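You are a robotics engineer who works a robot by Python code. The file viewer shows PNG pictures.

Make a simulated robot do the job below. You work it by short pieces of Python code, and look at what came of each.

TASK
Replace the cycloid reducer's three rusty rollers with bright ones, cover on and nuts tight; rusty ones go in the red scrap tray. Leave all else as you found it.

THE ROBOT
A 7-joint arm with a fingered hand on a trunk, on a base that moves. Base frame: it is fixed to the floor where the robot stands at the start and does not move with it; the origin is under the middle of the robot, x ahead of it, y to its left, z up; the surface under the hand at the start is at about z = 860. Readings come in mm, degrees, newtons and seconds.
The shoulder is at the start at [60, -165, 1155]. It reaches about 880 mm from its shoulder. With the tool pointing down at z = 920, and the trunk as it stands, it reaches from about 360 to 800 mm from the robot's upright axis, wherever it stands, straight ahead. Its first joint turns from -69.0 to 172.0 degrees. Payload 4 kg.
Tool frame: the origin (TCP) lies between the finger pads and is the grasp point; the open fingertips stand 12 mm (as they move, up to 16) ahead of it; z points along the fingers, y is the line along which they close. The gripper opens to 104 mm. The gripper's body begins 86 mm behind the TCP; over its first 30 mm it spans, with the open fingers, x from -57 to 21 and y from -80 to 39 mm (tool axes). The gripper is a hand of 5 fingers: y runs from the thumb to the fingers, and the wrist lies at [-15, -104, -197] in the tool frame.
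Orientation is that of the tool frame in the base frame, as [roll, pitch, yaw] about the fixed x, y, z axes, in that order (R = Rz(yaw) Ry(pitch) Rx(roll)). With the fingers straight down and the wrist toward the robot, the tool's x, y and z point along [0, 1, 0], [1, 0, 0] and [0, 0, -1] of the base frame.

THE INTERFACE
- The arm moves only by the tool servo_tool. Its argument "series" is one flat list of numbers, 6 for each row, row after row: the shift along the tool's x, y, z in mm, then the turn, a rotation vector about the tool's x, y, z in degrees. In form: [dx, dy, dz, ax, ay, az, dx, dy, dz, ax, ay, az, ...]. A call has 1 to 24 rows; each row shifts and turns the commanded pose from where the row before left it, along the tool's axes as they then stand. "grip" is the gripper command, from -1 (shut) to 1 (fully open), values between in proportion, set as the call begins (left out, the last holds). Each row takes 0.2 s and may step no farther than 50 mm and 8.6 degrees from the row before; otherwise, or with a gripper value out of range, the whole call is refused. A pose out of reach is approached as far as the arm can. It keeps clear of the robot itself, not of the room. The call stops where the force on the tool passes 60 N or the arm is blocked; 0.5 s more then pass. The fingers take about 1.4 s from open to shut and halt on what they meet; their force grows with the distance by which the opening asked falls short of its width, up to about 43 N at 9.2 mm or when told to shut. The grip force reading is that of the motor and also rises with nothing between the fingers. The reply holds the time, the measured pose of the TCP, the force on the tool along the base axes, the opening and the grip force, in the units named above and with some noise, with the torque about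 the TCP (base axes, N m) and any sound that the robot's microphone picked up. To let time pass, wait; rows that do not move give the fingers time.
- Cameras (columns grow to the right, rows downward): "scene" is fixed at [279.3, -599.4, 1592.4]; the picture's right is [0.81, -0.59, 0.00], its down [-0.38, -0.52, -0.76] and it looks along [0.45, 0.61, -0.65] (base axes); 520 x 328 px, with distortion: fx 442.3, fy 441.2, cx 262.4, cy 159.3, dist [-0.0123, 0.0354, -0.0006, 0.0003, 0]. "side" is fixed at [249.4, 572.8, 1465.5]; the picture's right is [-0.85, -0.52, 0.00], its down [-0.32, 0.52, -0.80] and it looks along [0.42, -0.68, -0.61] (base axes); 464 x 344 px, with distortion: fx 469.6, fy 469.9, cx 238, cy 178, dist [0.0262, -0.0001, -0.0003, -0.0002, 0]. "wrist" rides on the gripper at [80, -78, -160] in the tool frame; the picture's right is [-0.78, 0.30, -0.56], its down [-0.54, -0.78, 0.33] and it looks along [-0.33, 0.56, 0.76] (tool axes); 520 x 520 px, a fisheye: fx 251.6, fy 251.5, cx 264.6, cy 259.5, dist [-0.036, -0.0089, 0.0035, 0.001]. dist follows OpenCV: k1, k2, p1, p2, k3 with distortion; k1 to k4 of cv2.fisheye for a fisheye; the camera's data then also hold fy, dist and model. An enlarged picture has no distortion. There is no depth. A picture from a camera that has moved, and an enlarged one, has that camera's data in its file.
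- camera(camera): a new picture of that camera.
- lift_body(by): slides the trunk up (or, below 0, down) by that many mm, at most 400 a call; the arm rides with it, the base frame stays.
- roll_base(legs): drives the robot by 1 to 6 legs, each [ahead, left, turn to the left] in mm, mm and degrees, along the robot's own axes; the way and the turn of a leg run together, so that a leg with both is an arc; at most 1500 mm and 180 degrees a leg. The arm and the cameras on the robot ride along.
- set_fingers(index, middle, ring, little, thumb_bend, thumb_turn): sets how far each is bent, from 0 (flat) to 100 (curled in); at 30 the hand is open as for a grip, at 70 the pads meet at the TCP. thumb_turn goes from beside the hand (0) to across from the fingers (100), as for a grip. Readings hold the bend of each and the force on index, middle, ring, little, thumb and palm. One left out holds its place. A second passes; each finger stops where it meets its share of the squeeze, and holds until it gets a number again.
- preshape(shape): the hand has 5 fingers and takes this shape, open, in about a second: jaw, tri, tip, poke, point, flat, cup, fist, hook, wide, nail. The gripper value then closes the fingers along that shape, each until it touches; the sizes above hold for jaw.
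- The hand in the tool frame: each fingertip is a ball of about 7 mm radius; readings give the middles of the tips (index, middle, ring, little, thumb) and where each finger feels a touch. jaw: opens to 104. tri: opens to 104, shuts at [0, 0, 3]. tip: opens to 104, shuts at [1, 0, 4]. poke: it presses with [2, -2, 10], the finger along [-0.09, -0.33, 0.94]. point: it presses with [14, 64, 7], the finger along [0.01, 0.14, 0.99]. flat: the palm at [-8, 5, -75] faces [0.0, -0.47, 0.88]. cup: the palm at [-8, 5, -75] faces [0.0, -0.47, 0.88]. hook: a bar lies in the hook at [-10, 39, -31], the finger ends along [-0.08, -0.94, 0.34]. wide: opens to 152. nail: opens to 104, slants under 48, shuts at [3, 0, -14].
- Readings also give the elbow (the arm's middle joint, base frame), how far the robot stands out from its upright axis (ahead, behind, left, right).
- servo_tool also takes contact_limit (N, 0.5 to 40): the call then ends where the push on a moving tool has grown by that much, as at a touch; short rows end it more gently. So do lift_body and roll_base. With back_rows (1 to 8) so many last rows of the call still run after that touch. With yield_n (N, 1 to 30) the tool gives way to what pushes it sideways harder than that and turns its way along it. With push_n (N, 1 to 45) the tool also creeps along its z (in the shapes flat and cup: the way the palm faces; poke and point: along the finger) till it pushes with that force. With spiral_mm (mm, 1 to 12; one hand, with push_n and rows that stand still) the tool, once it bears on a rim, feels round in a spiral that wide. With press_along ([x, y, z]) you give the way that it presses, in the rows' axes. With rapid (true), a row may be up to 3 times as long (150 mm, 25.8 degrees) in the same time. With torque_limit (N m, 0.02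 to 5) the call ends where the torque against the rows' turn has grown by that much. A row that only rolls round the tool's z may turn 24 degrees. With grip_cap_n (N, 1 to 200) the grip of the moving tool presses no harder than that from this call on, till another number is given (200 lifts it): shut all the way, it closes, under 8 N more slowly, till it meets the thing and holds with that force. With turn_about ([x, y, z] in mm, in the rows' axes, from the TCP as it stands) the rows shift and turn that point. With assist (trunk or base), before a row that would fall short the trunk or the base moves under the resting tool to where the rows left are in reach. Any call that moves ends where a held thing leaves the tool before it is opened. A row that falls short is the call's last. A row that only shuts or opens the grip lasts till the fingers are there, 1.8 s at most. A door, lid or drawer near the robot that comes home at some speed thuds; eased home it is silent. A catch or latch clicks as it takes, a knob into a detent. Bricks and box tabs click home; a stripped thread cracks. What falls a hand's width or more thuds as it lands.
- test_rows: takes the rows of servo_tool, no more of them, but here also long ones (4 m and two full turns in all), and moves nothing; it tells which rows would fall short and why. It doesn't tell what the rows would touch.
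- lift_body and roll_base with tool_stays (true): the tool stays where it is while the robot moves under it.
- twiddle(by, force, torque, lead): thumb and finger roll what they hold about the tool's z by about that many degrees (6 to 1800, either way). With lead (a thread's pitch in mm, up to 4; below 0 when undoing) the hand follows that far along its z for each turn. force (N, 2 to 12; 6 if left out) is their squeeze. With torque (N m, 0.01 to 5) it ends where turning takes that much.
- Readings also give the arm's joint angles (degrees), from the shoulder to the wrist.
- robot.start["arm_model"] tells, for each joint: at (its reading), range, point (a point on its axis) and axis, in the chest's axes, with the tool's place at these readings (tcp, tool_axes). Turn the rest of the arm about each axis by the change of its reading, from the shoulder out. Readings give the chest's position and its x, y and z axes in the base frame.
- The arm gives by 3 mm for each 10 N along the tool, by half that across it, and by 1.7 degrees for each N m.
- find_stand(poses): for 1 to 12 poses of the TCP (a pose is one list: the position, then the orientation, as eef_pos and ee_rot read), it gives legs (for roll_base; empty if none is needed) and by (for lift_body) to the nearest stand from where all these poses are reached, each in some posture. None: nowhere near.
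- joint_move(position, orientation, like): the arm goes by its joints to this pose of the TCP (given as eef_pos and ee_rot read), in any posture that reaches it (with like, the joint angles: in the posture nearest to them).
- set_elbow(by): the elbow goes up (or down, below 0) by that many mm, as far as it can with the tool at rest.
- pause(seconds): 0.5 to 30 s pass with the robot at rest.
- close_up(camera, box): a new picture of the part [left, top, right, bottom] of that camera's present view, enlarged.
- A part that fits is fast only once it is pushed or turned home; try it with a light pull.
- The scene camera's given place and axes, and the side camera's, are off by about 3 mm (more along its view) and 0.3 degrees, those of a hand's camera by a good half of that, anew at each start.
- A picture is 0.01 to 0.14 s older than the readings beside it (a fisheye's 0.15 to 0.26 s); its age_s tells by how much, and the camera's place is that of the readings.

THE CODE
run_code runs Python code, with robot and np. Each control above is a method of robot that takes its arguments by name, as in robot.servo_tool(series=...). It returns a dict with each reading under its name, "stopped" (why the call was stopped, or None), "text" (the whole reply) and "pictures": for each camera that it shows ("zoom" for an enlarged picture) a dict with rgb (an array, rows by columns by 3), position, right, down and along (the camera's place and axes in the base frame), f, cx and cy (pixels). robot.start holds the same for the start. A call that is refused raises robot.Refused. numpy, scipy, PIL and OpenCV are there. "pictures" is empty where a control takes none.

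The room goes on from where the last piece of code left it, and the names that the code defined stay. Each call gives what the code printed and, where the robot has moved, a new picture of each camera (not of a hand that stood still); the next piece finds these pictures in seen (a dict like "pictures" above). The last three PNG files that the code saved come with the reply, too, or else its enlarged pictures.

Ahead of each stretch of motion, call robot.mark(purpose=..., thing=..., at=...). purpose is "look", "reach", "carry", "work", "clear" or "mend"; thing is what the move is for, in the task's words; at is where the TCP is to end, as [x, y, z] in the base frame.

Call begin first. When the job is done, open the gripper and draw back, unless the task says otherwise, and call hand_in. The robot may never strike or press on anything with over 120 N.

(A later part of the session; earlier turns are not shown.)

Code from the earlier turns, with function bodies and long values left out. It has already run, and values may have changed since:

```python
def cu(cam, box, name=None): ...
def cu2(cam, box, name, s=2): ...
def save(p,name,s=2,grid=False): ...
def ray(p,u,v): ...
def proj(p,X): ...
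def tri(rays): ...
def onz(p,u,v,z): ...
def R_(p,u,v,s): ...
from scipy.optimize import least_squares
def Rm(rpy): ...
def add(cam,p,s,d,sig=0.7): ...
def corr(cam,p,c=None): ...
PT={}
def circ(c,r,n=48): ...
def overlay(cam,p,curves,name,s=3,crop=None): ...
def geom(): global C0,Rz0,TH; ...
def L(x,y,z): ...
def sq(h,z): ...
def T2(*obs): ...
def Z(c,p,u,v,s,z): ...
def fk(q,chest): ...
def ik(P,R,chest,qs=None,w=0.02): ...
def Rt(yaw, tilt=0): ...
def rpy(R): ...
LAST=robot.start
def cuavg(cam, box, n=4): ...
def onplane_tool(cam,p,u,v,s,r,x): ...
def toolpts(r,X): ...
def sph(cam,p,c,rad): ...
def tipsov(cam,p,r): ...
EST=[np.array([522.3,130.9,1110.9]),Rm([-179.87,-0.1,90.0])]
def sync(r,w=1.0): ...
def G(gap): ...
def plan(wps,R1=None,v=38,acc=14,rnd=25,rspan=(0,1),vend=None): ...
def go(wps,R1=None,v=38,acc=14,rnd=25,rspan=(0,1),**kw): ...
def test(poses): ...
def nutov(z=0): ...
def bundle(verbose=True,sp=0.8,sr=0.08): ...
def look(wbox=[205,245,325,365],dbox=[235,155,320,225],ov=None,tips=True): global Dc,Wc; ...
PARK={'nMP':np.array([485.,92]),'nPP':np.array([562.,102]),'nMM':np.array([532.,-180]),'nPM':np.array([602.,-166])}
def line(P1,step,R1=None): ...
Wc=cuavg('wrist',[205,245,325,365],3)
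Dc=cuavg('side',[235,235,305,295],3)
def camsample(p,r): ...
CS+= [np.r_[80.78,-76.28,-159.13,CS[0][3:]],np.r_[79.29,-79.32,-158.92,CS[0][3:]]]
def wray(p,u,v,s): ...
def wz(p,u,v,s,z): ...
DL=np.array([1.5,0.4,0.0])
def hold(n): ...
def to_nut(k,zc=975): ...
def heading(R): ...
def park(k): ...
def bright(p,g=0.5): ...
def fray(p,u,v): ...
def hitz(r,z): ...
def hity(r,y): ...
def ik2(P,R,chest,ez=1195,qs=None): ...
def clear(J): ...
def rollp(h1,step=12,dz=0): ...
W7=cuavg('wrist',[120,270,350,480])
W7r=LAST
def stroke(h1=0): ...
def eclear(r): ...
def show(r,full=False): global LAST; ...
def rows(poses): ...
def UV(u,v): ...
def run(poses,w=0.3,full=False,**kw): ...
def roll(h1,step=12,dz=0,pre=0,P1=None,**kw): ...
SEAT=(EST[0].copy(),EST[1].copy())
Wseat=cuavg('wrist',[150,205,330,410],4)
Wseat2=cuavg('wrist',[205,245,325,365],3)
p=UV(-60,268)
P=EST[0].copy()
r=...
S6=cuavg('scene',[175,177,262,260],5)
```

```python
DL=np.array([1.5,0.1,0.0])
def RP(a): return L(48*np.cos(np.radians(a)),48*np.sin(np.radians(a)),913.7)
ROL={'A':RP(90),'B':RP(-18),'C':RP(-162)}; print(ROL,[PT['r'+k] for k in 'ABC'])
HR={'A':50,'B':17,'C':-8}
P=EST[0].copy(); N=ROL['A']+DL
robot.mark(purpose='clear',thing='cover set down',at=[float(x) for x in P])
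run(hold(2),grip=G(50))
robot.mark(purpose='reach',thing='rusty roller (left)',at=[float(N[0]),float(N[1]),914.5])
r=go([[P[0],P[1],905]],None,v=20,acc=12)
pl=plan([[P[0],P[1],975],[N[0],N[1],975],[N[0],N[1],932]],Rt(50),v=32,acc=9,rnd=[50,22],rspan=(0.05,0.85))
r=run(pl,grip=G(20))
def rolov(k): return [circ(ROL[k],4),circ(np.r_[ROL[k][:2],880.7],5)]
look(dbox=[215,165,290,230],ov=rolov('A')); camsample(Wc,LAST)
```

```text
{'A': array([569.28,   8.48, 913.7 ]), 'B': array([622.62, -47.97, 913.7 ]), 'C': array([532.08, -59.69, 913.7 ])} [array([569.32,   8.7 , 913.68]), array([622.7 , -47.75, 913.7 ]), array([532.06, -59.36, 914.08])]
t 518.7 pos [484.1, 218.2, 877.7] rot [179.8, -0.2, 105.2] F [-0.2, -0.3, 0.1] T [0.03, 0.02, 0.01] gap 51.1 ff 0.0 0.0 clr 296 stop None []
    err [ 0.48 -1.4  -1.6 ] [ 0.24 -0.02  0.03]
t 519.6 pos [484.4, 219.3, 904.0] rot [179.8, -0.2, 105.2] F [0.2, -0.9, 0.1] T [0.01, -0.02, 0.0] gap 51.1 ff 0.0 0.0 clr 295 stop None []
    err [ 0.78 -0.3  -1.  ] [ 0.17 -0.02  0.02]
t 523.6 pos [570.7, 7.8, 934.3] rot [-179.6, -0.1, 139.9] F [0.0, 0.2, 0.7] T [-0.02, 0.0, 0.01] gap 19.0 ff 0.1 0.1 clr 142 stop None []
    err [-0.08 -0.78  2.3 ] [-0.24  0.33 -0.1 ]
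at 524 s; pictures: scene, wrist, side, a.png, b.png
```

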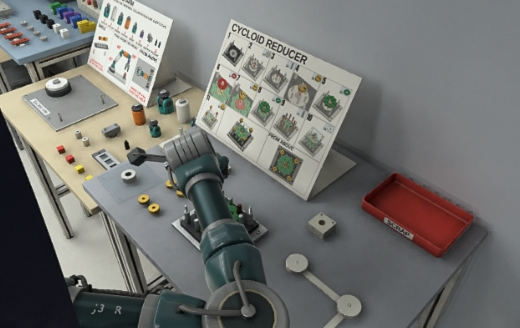

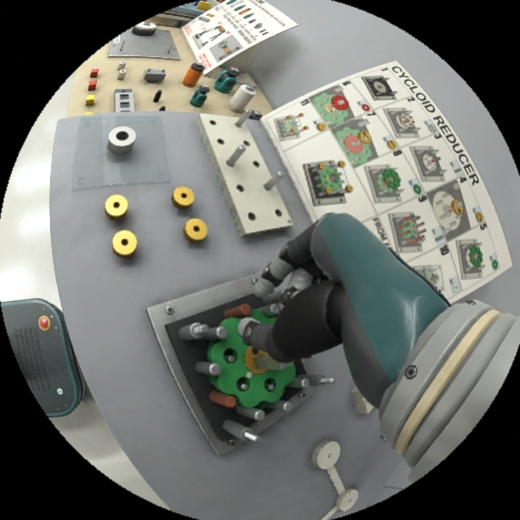

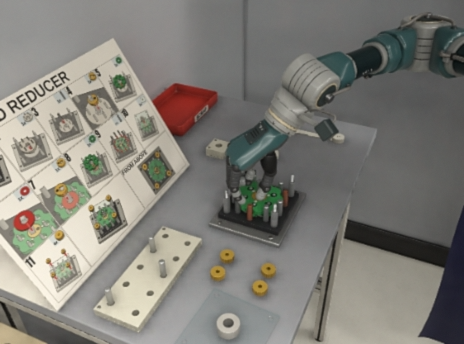

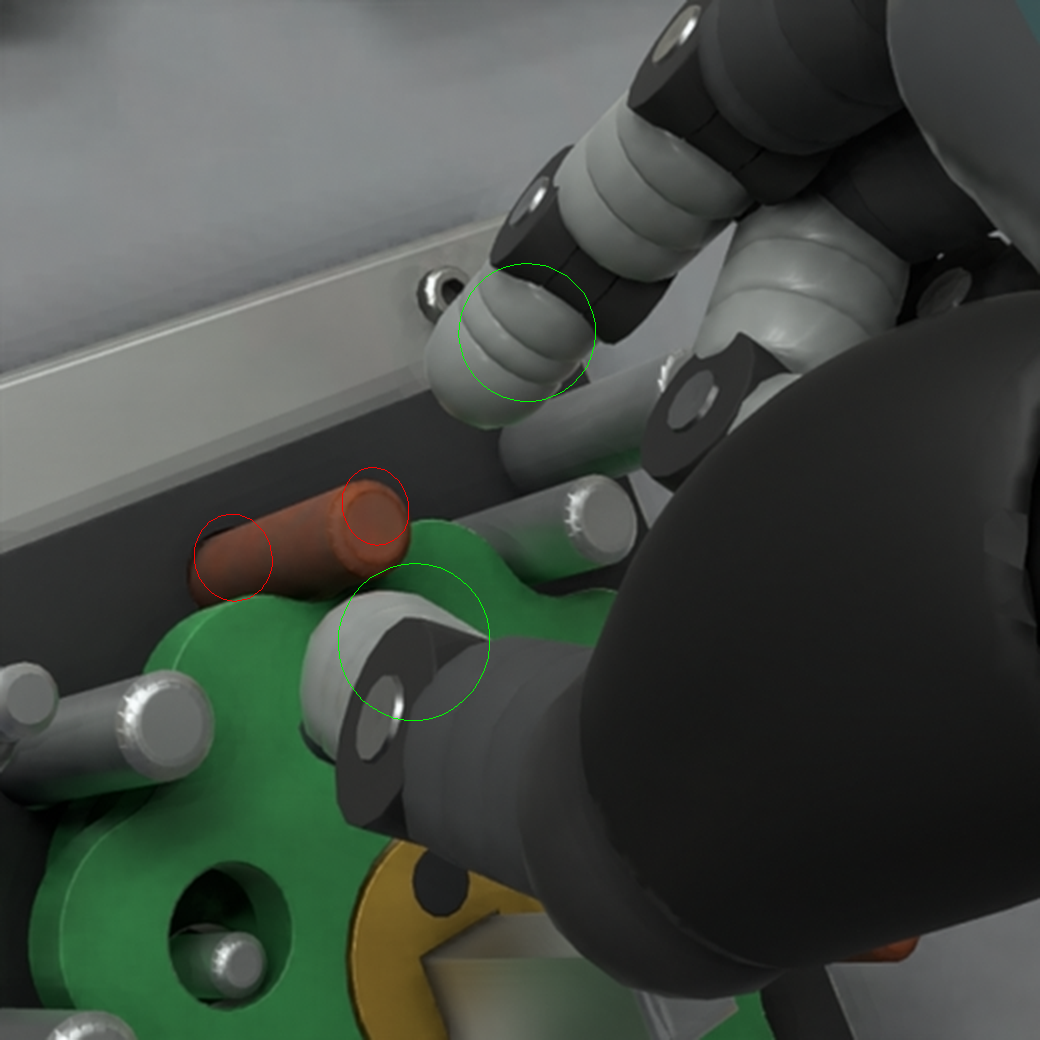

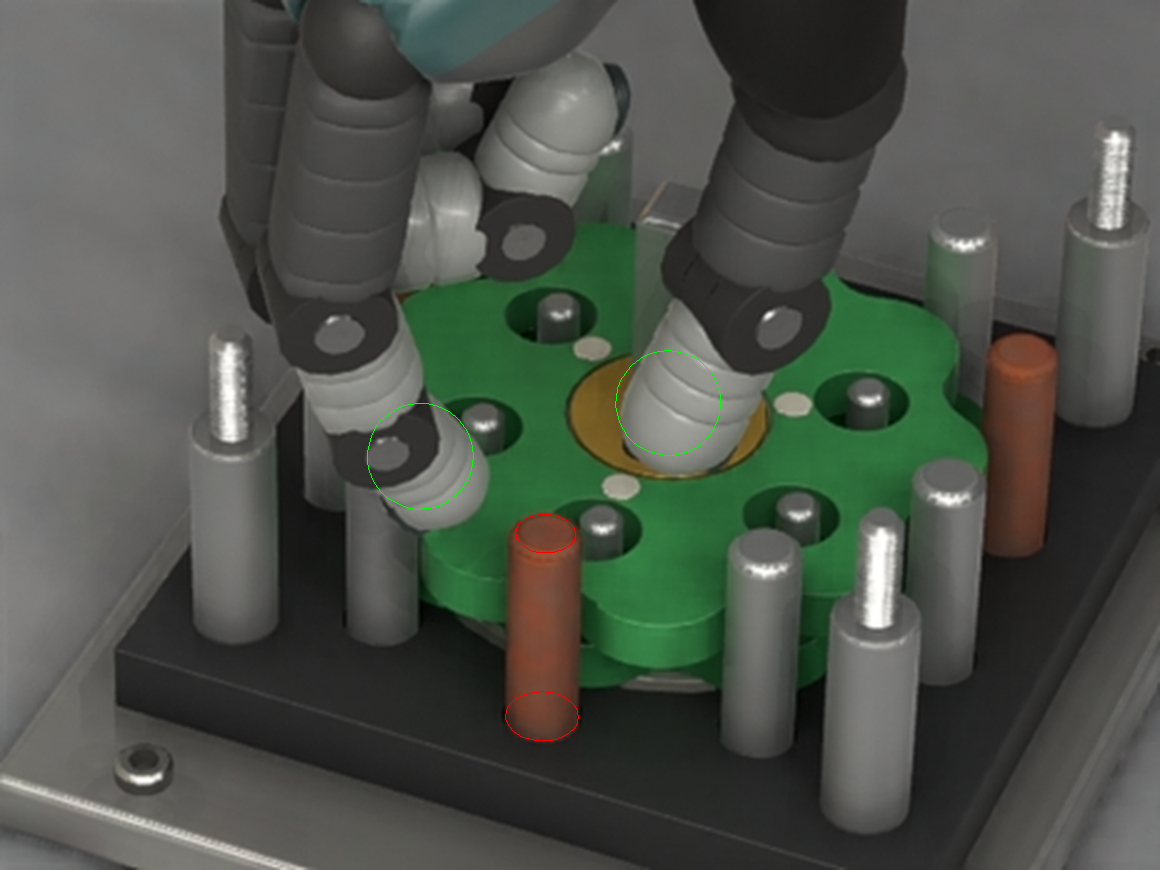

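```python
AX0=wz(Wseat2,467,501,2,0.3)-[0,0,0.3]; print(AX0)
def wzc(p,u,v,s,z): return wz(p,u,v,s,z)-AX0
print(wzc(Wc,377,519,2,18.8),wzc(Wc,377,519,2,20.3))
# model of the reducer for pose fits of the hand camera
MOD={k:PT[k] for k in ['sMP','sPP','sMM']}
for i,a in enumerate([90,54,18,-18,-54,-90,-126,-162,162,126]): MOD['r%d'%a]=RP(a)
for k,(sx,sy) in {'tPP':(1,1),'tMP':(-1,1),'tMM':(-1,-1),'tPM':(1,-1)}.items(): MOD[k]=L(47*sx,47*sy,932.6)
def pnp(p,s,d,r=None):
    """true pose of the hand camera in the model frame, from picked landmarks; returns corrected picture data"""
    X=np.array([MOD[k] for k in d]); uv=(np.array(list(d.values()))+.5)/s-.5
    def f(c): return np.r_[((proj(corr('wrist',p,c),X)-uv)/0.7).ravel(),c[:3]/1.5,c[3:]/0.12]
    so=least_squares(f,np.zeros(6),loss='soft_l1',f_scale=2); q=corr('wrist',p,so.x)
    print('pnp',so.x,'res',np.round(so.fun[:2*len(d)]*0.7,1))
    return q
def toolpose(q):
    m=np.mean(CS,0); B=np.array([m[3:6],m[6:9],m[9:12]]).T; U,_,Vt=np.linalg.svd(B); B=U@Vt
    R=np.array([q['right'],q['down'],q['along']]).T@B.T
    return q['position']-R@(m[:3]-AX0),R
q=pnp(Wc,2,{'r90':(377,519),'r54':(606,517),'r126':(172,724),'tMP':(27,700)})
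Pm,Rmm=toolpose(q); print(Pm,rpy(Rmm),EST[0],Rmm.T@(ROL['A']-Pm))
q=pnp(Wseat,2.5,{'r90':(489,388),'r54':(629,296),'r18':(777,315),'r126':(430,579),'r162':(498,788),'r-162':(664,903),'tMP':(325,641),'tPP':(694,149),'tMM':(897,1035),'sMP':(73,622),'sPP':(461,186)})
Pm,Rmm=toolpose(q); print(Pm,rpy(Rmm),SEAT[0],Rmm.T@(L(0,0,936.7)-Pm)); SEATM=(Pm,Rmm)
q=pnp(W7,2.5,{'r90':(982,542),'r54':(906,660),'r18':(789,697),'r-18':(678,613),'r-54':(642,452),'r-90':(690,299),'tMP':(1094,360),'tPP':(950,829),'sMM':(681,101)})
Pm,Rmm=toolpose(q); print(Pm,rpy(Rmm),W7r['eef_pos'],W7r['ee_rot'])
```

```text
[ 0.07 -1.4   0.  ]
[-0.07  1.85 18.8 ] [-0.74  2.5  20.3 ]
pnp [-0.11 -1.05  5.01 -0.04 -0.05  0.04] res [-1.1  2.9  0.8 -0.6 -1.6  0.   1.7 -0.8]
[570.36   7.82 929.55] [np.float64(-179.70735748458893), np.float64(-0.03210504482247672), np.float64(139.8107658105025)] [570.76   8.35 932.69] [ 1.23 -0.11 15.85]
pnp [ 0.48  0.95  0.52 -0.02  0.03  0.04] res [-0.6  0.5 -1.   0.9  0.4  0.6 -1.1  0.  -1.1 -0.1 -0.9 -0.9  1.7  0.5  0.9 -1.4  1.5  0.   0.1 -0.5  0.5  0.1]
[575.45 -39.58 933.83] [np.float64(179.87425960797103), np.float64(0.05752944901776802), np.float64(105.1847917934498)] [576.69 -39.05 934.39] [ 0.44  0.12 -2.87]
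pnp [ 2.42 -0.19  2.98  0.21 -0.1  -0.74] res [ 0.  -0.6  0.3 -1.3 -0.6 -0.2 -0.3  2.1 -0.5  1.3  0.3  0.7 -0.1 -0.4  1.4 -1.1 -0.2 -0.1]
[534.16 -91.   934.46] [np.float64(179.6386521081245), np.float64(0.07285343674010973), np.float64(-69.98495709623973)] [535.9, -92.0, 935.7] [179.5, -0.2, -70.7]
at 524 s; pictures: none, as the robot has not moved
```

```python
DL=np.array([1.5,0.1,0.7])
EST[0]=np.array([570.5,7.9,932.3])
r=run(line([571.0,8.7,914.8],4,Rt(50)),contact_limit=3)
if not r['stopped']: r=run(hold(1),grip=-1,grip_cap_n=8,full=True)
look(dbox=[215,165,290,230],ov=rolov('A')); camsample(Wc,LAST)
```

```text
t 525.1 pos [570.7, 9.0, 915.4] rot [-179.6, -0.1, 139.9] F [0.1, 0.1, -0.4] T [0.01, -0.01, 0.01] gap 19.0 ff 0.1 0.1 clr 142 stop None []
    err [-0.3  0.3  0.6] [-0.24  0.33 -0.1 ]
time: 526.6
eef_pos: [570.7, 9.1, 915.5]
ee_rot: [-179.6, -0.1, 139.9]
contact_force: [-0.2, -0.3, -0.1]
mean force: [-0.07, 0.01, 0.25]
ft_torque: [-0.03, 0.0, -0.02]
finger_gap: 5.7
grasp_force: 8.2
shape: tip
bend: [67.0, 97.0, 99.0, 100.0, 69.0, 100.0]
finger forces: [7.7, 0.1, 0.1, 0.0, 7.7, 0.0]
fingertips: [[1.3, 10.1, 4.7], [-9.4, -2.5, -52.8], [-24.6, -7.1, -61.0], [-36.0, -7.5, -66.7], [-0.3, -8.5, 3.1]]
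touch: [[-0.5, 5.9, 3.6], -, -, -, [0.2, -3.6, 3.7]]
joint angles: [78.5, 42.6, -84.7, 117.7, -115.8, 58.8, -150.8]
elbow: [409.6, -379.0, 1105.8]
joints allow a turn about the tool's z of: [340.0, -10.0]
trunk travel left (down, up): [-650.0, 260.0]
robot x, y, heading: [86.5, -0.2, 0.0]
stands out: [544.0, 240.0, 240.0, 449.0]
chest position: [92.8, -2.8, 1158.6]
chest axes: [[1.0, -0.0001, -0.0026], [0.0001, 1.0, 0.0022], [0.0026, -0.0022, 1.0]]
stops so far: 1
    err [-0.21  0.31  0.52] [-0.17  0.23 -0.07]
at 527 s; pictures: scene, wrist, side, a.png, b.png
```

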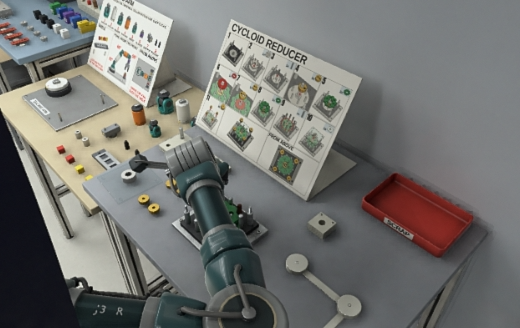

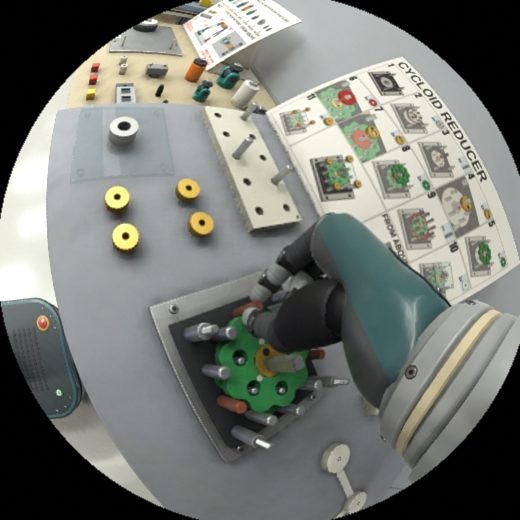

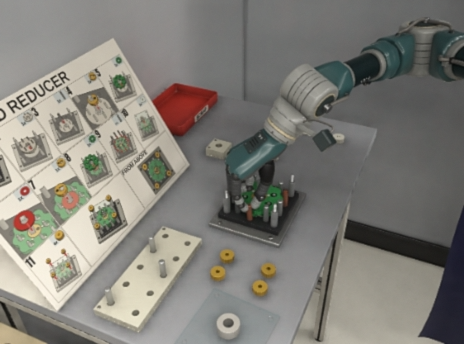

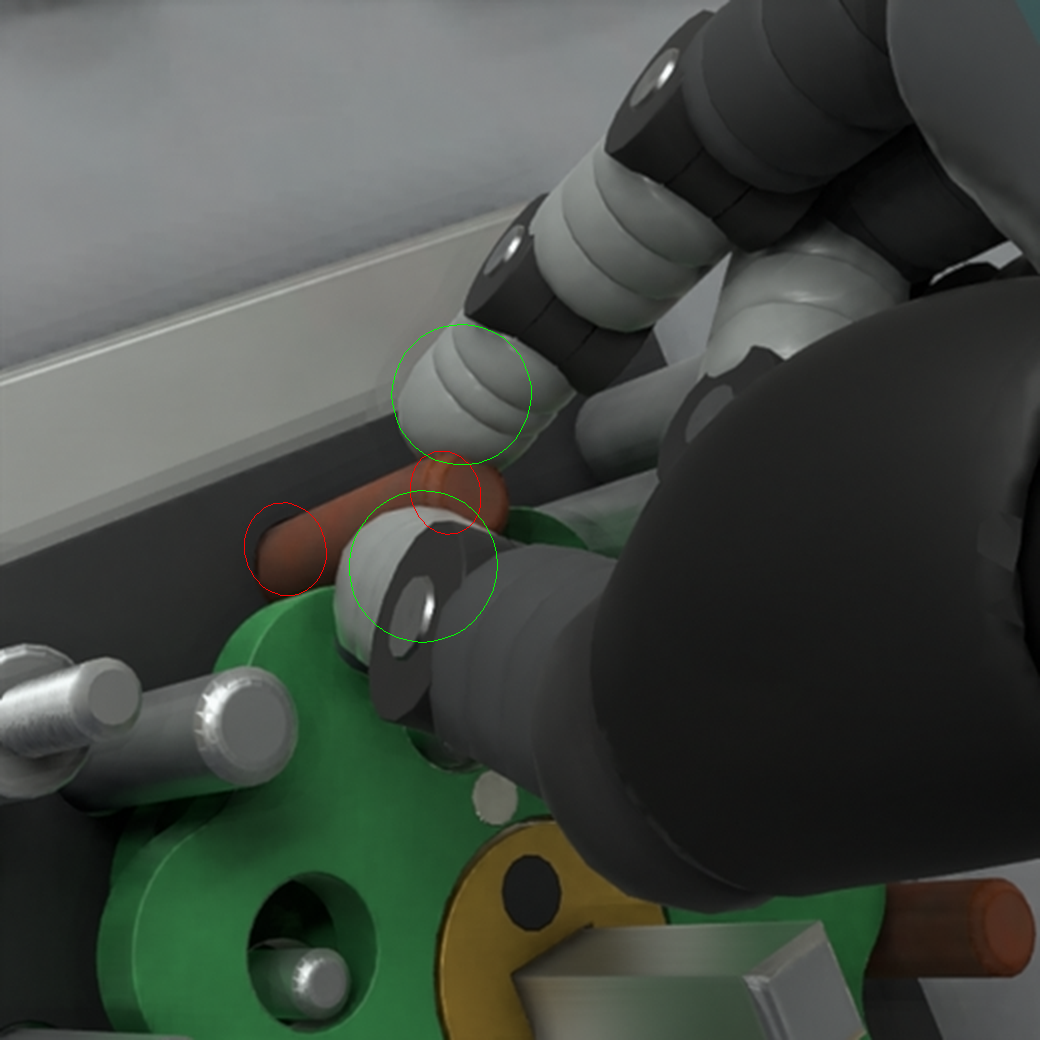

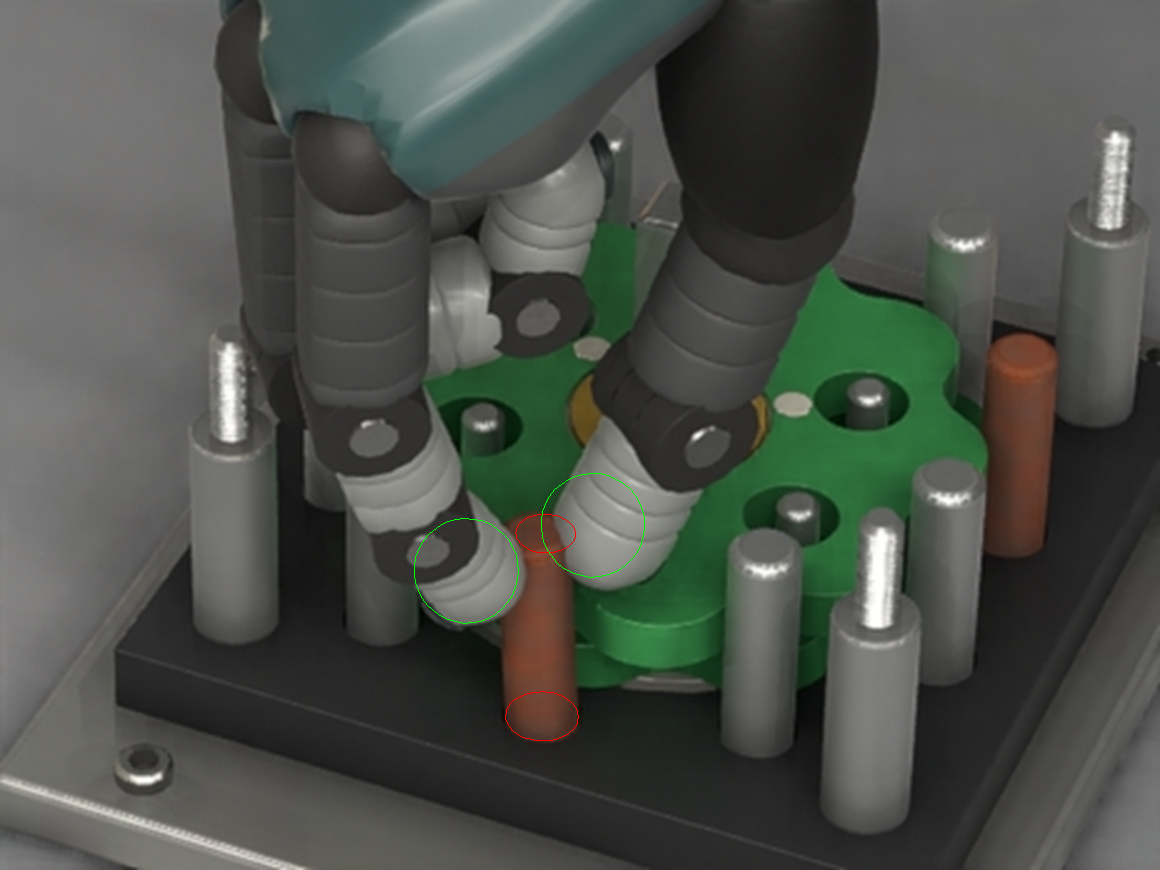

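```python
TRAY={'A':np.array([936.,-222]),'B':np.array([941.,-262]),'C':np.array([946.,-302])}
robot.mark(purpose='carry',thing='rusty roller (left) to the scrap tray',at=[918,-222,906])
SEATA=EST[0].copy()
r=run(line(EST[0]+[0,0,38],5),contact_limit=5)
look(wbox=[185,255,305,375],dbox=[215,165,290,230],ov=rolov('A'),tips=False); camsample(Wc,LAST)
```

```text
t 528.7 pos [569.3, 10.0, 953.9] rot [-179.6, -0.1, 139.9] F [0.7, 0.9, -0.1] T [-0.03, 0.01, 0.0] gap 5.8 ff 7.7 7.6 clr 144 stop None []
    err [-1.55  1.12  0.76] [-0.12  0.16 -0.05]
at 529 s; pictures: scene, wrist, side, a.png, b.png
```

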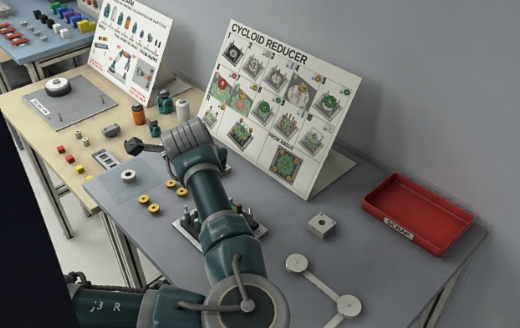

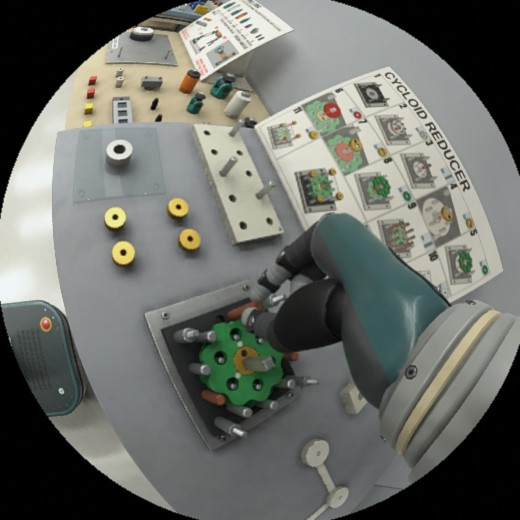

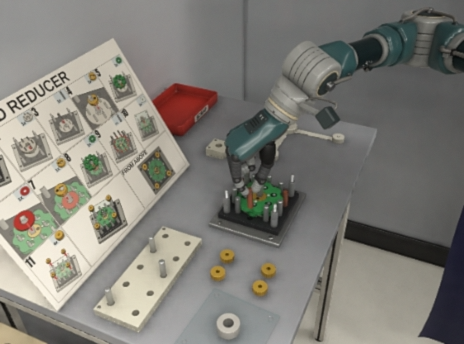

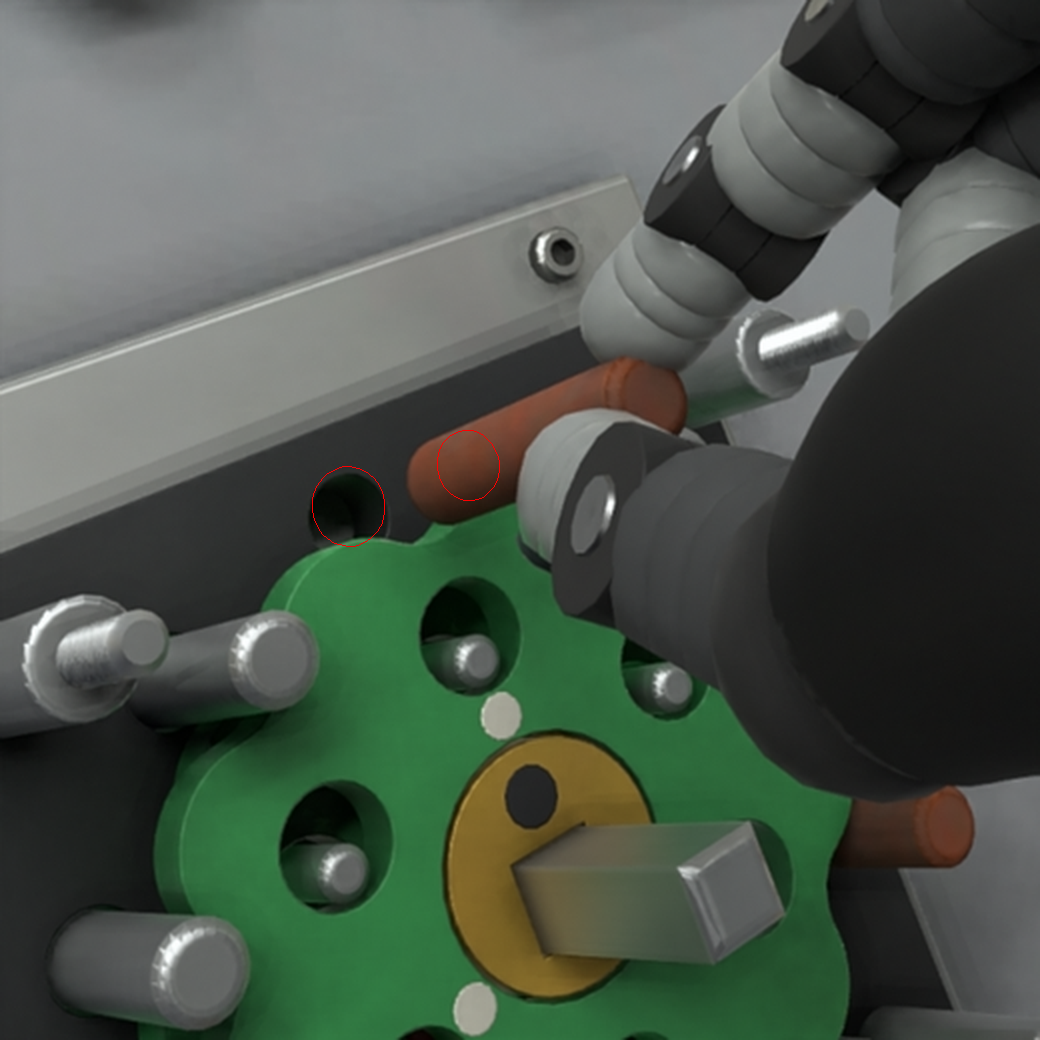

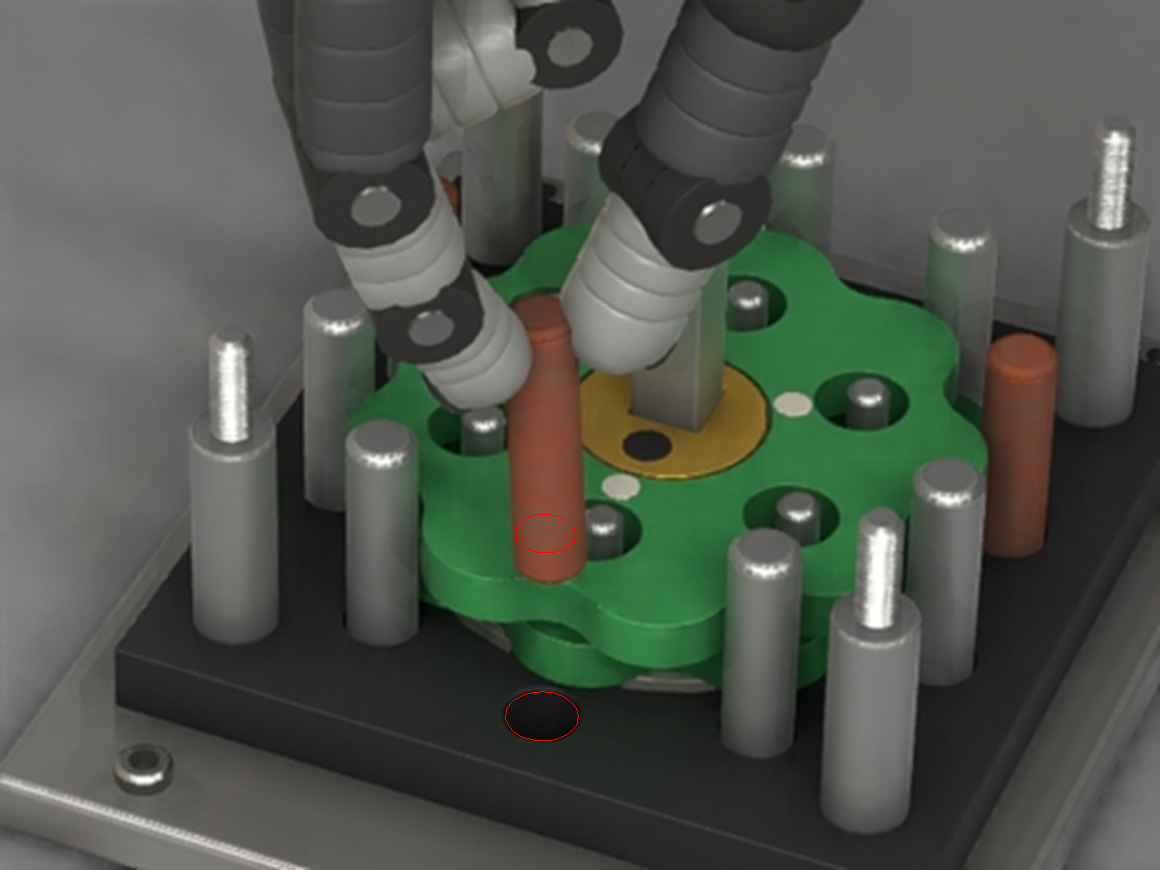

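```python
def check(pl,ez=None):
    qs=np.array(LAST['joint angles']); ch=np.array(LAST['chest position']); ez=LAST['elbow'][2] if ez is None else ez; out=[]
    for P,R in pl[::2]+[pl[-1]]:
        q,e,J=ik2(P,R,ch,ez,qs); qs=q; out.append((int(clear(J)),round(e,1)))
    print(len(pl),'rows; clearance',[o[0] for o in out],'max err',max(o[1] for o in out),np.round(qs))
def trayplan(k,tilt=22):
    P=EST[0].copy(); R=Rt(0,tilt); B=np.r_[TRAY[k],867.5]; T=B-R@[0,0,43.0]
    return plan([[P[0],P[1],1000],[T[0]-25,T[1]+5,985],T],R,v=36,acc=9,rnd=[20,55],rspan=(0.07,0.75)),T
pl,T=trayplan('A'); print(T); check(pl); check(pl,1200); test(pl)
```

```text
[ 919.89 -222.    907.37]
18 rows; clearance [144, 147, 129, 118, 118, 130, 151, 180, 196, 198] max err 0.0 [  84.   31. -101.   51. -129.   25. -129.]
18 rows; clearance [145, 141, 124, 116, 119, 134, 158, 198, 228, 232] max err 0.0 [ 100.   21. -146.   51. -127.   10.  -91.]
every row is in reach
fingertips at the last pose, as now bent (base frame): [[930.0, -222.0, 909.0], [894.0, -231.0, 962.0], [891.0, -248.0, 968.0], [888.0, -260.0, 973.0], [912.0, -223.0, 903.0]]
at 529 s; pictures: scene, wrist, side
```

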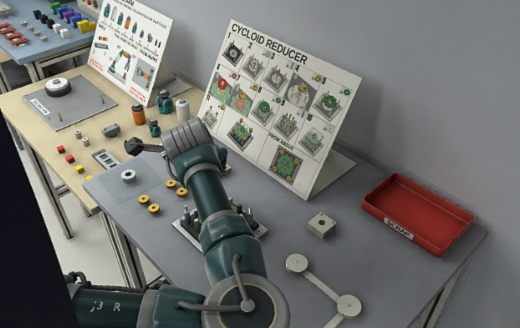

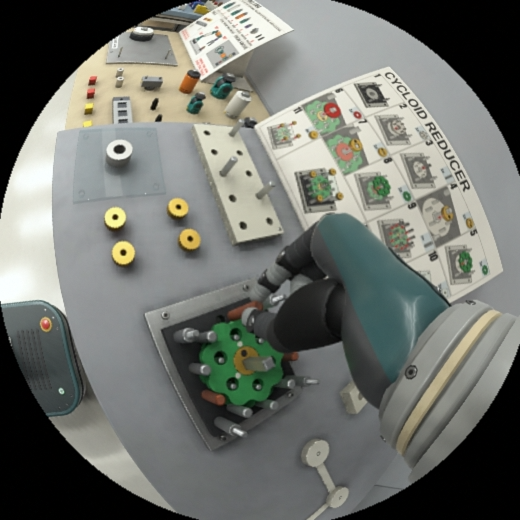

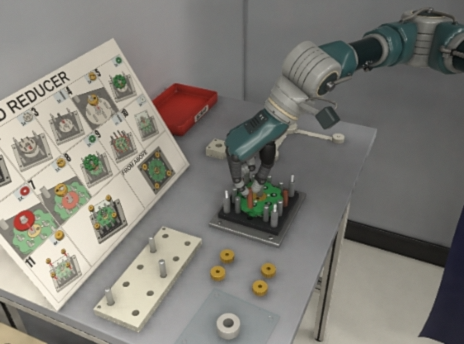

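```python
r=run(pl); print(r['elbow'],r['joint angles'])
Sx=cuavg('scene',[345,150,495,270],3); save(Sx,'c.png',2)
look(wbox=[165,225,345,405],dbox=[130,50,250,150],tips=False)
```

```text
t 532.8 pos [921.1, -222.5, 908.6] rot [157.6, -0.2, 89.9] F [0.3, 0.2, 0.0] T [0.03, -0.02, 0.02] gap 5.5 ff 7.4 7.3 clr 191 stop None []
    err [ 1.21 -0.5   1.23] [ 0.2 -0.4 -0.1]
[441.0, -327.2, 1084.9] [74.6, 31.9, -77.7, 53.3, -137.5, 32.3, -139.0]
at 533 s; pictures: scene, wrist, side, c.png, a.png, b.png
```

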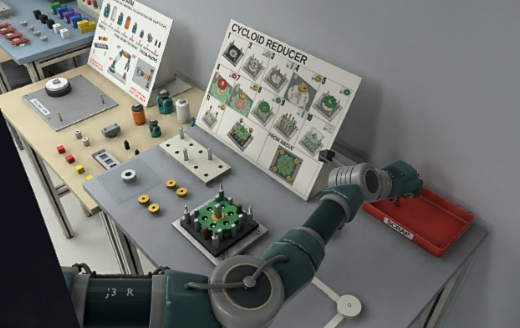

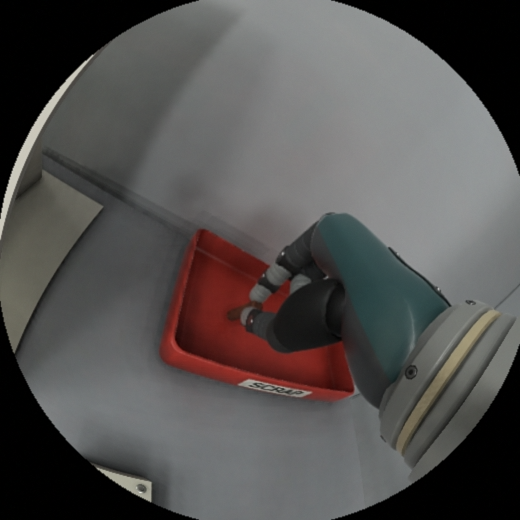

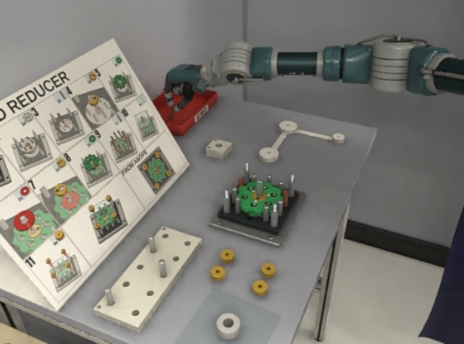

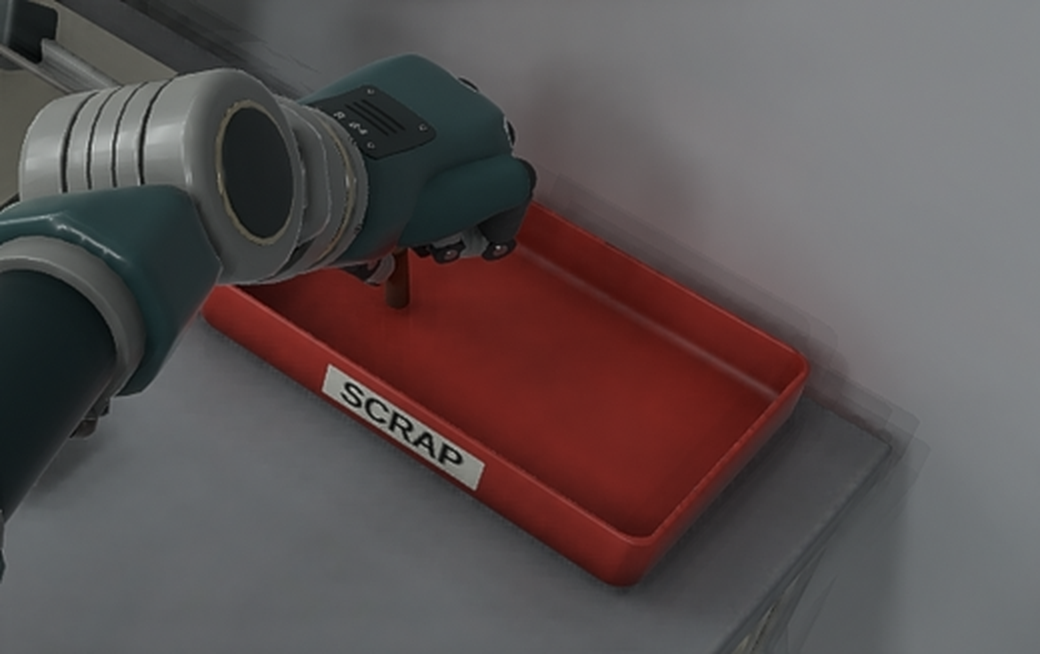

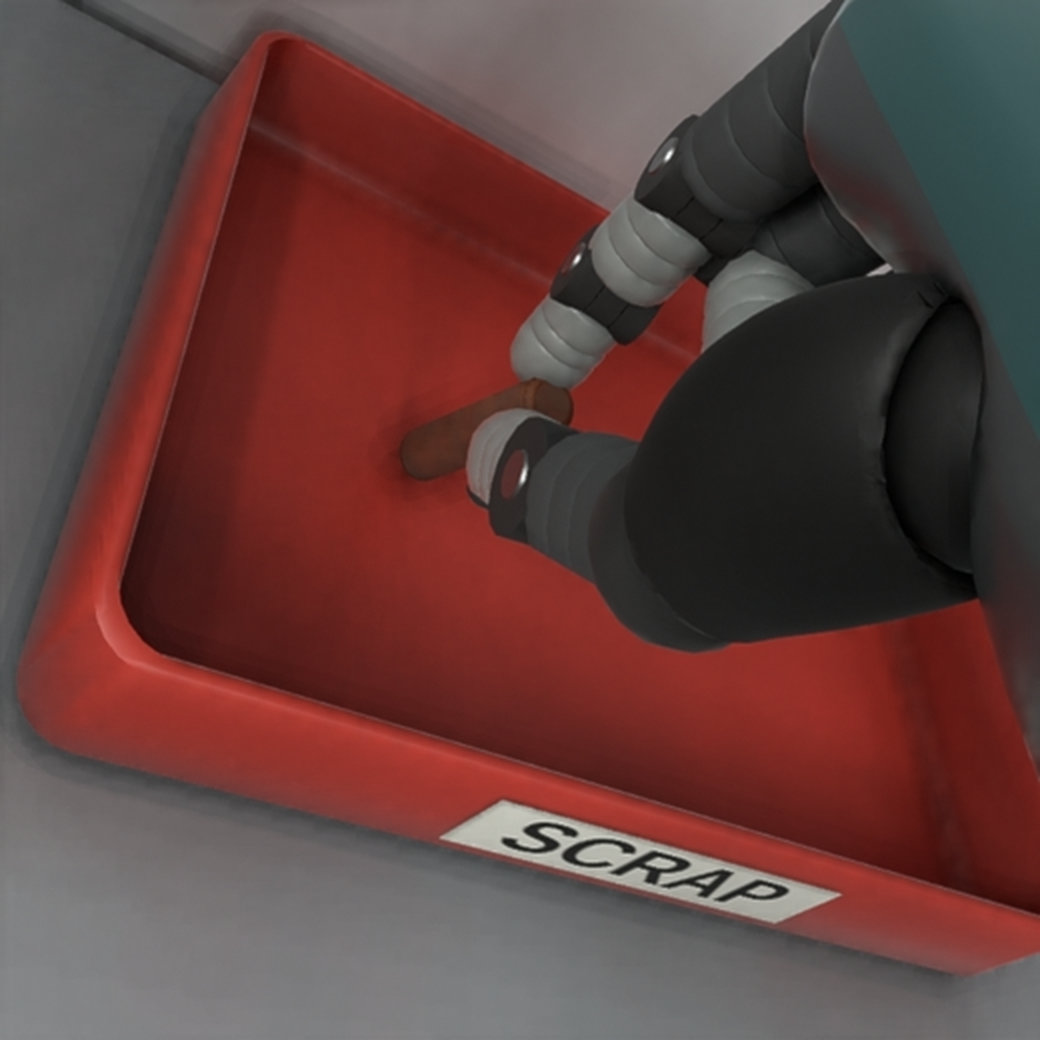

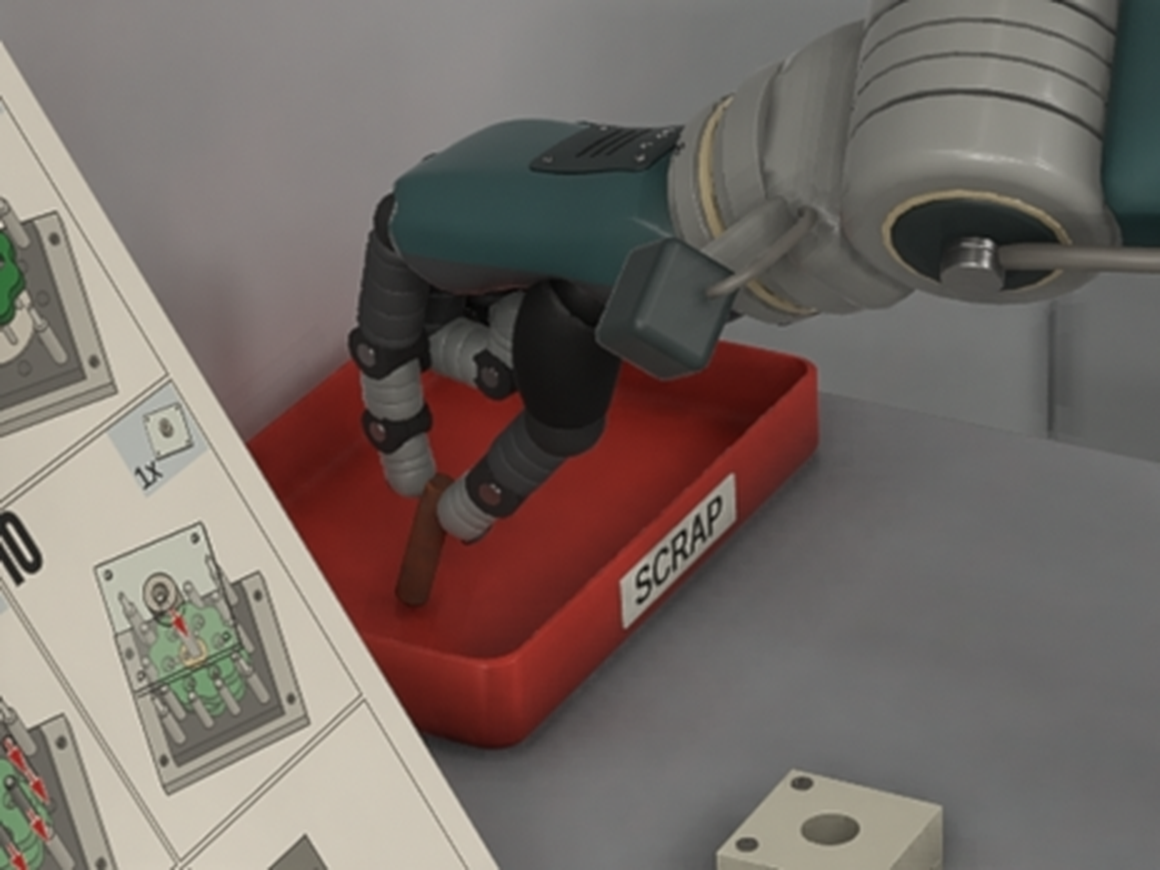

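```python
S7=cuavg('scene',[110,160,200,222],5); D8=cuavg('side',[195,240,300,344],5); S8=cuavg('scene',[175,177,262,260],5); D9=cuavg('side',[215,160,303,232],5)
def to_rack(k,h):
    P=EST[0].copy(); K=PT[k]+DL
    pl=plan([[P[0]-22,P[1]+4,985],[715,-135,990],[K[0]-8,K[1]-10,975],[K[0],K[1],950],[K[0],K[1],924]],Rt(h),v=44,acc=11,rnd=[45,90,40,10],rspan=(0.08,0.8))
    check(pl); 
    robot.mark(purpose='clear',thing='rusty roller in the scrap tray',at=[float(x) for x in P])
    run(hold(3),grip=G(21))
    robot.mark(purpose='reach',thing='bright roller',at=[float(K[0]),float(K[1]),908.3])
    return run(pl)
r=to_rack('k1',15); print(r['elbow'],r['joint angles'])
Sx=cuavg('scene',[345,150,495,270],3); save(Sx,'c.png',2)
look(dbox=[115,205,195,275],ov=[circ(PT['k1'],4)]); camsample(Wc,LAST)
```

```text
18 rows; clearance [193, 181, 150, 123, 141, 195, 248, 283, 285, 284] max err 0.0 [  77.    6.  -80.   84. -136.   79. -118.]
t 534.4 pos [921.0, -222.5, 908.6] rot [157.6, -0.1, 89.9] F [-0.3, 0.3, -0.8] T [0.01, 0.01, 0.0] gap 20.1 ff 0.0 0.0 clr 191 stop None []
    err [ 0.75 -0.35  0.86] [ 0.04 -0.28 -0.07]
t 538.7 pos [673.8, 160.4, 923.4] rot [179.9, -0.2, 104.8] F [0.6, 0.7, -0.2] T [-0.01, -0.02, -0.02] gap 20.1 ff 0.0 0.0 clr 284 stop None []
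    err [-0.83  0.17 -0.6 ] [ 0.22 -0.05 -0.2 ]
[484.1, -189.4, 1115.1] [82.4, 7.4, -86.3, 85.5, -131.5, 75.6, -113.4]
at 539 s; pictures: scene, wrist, side, c.png, a.png, b.png
```

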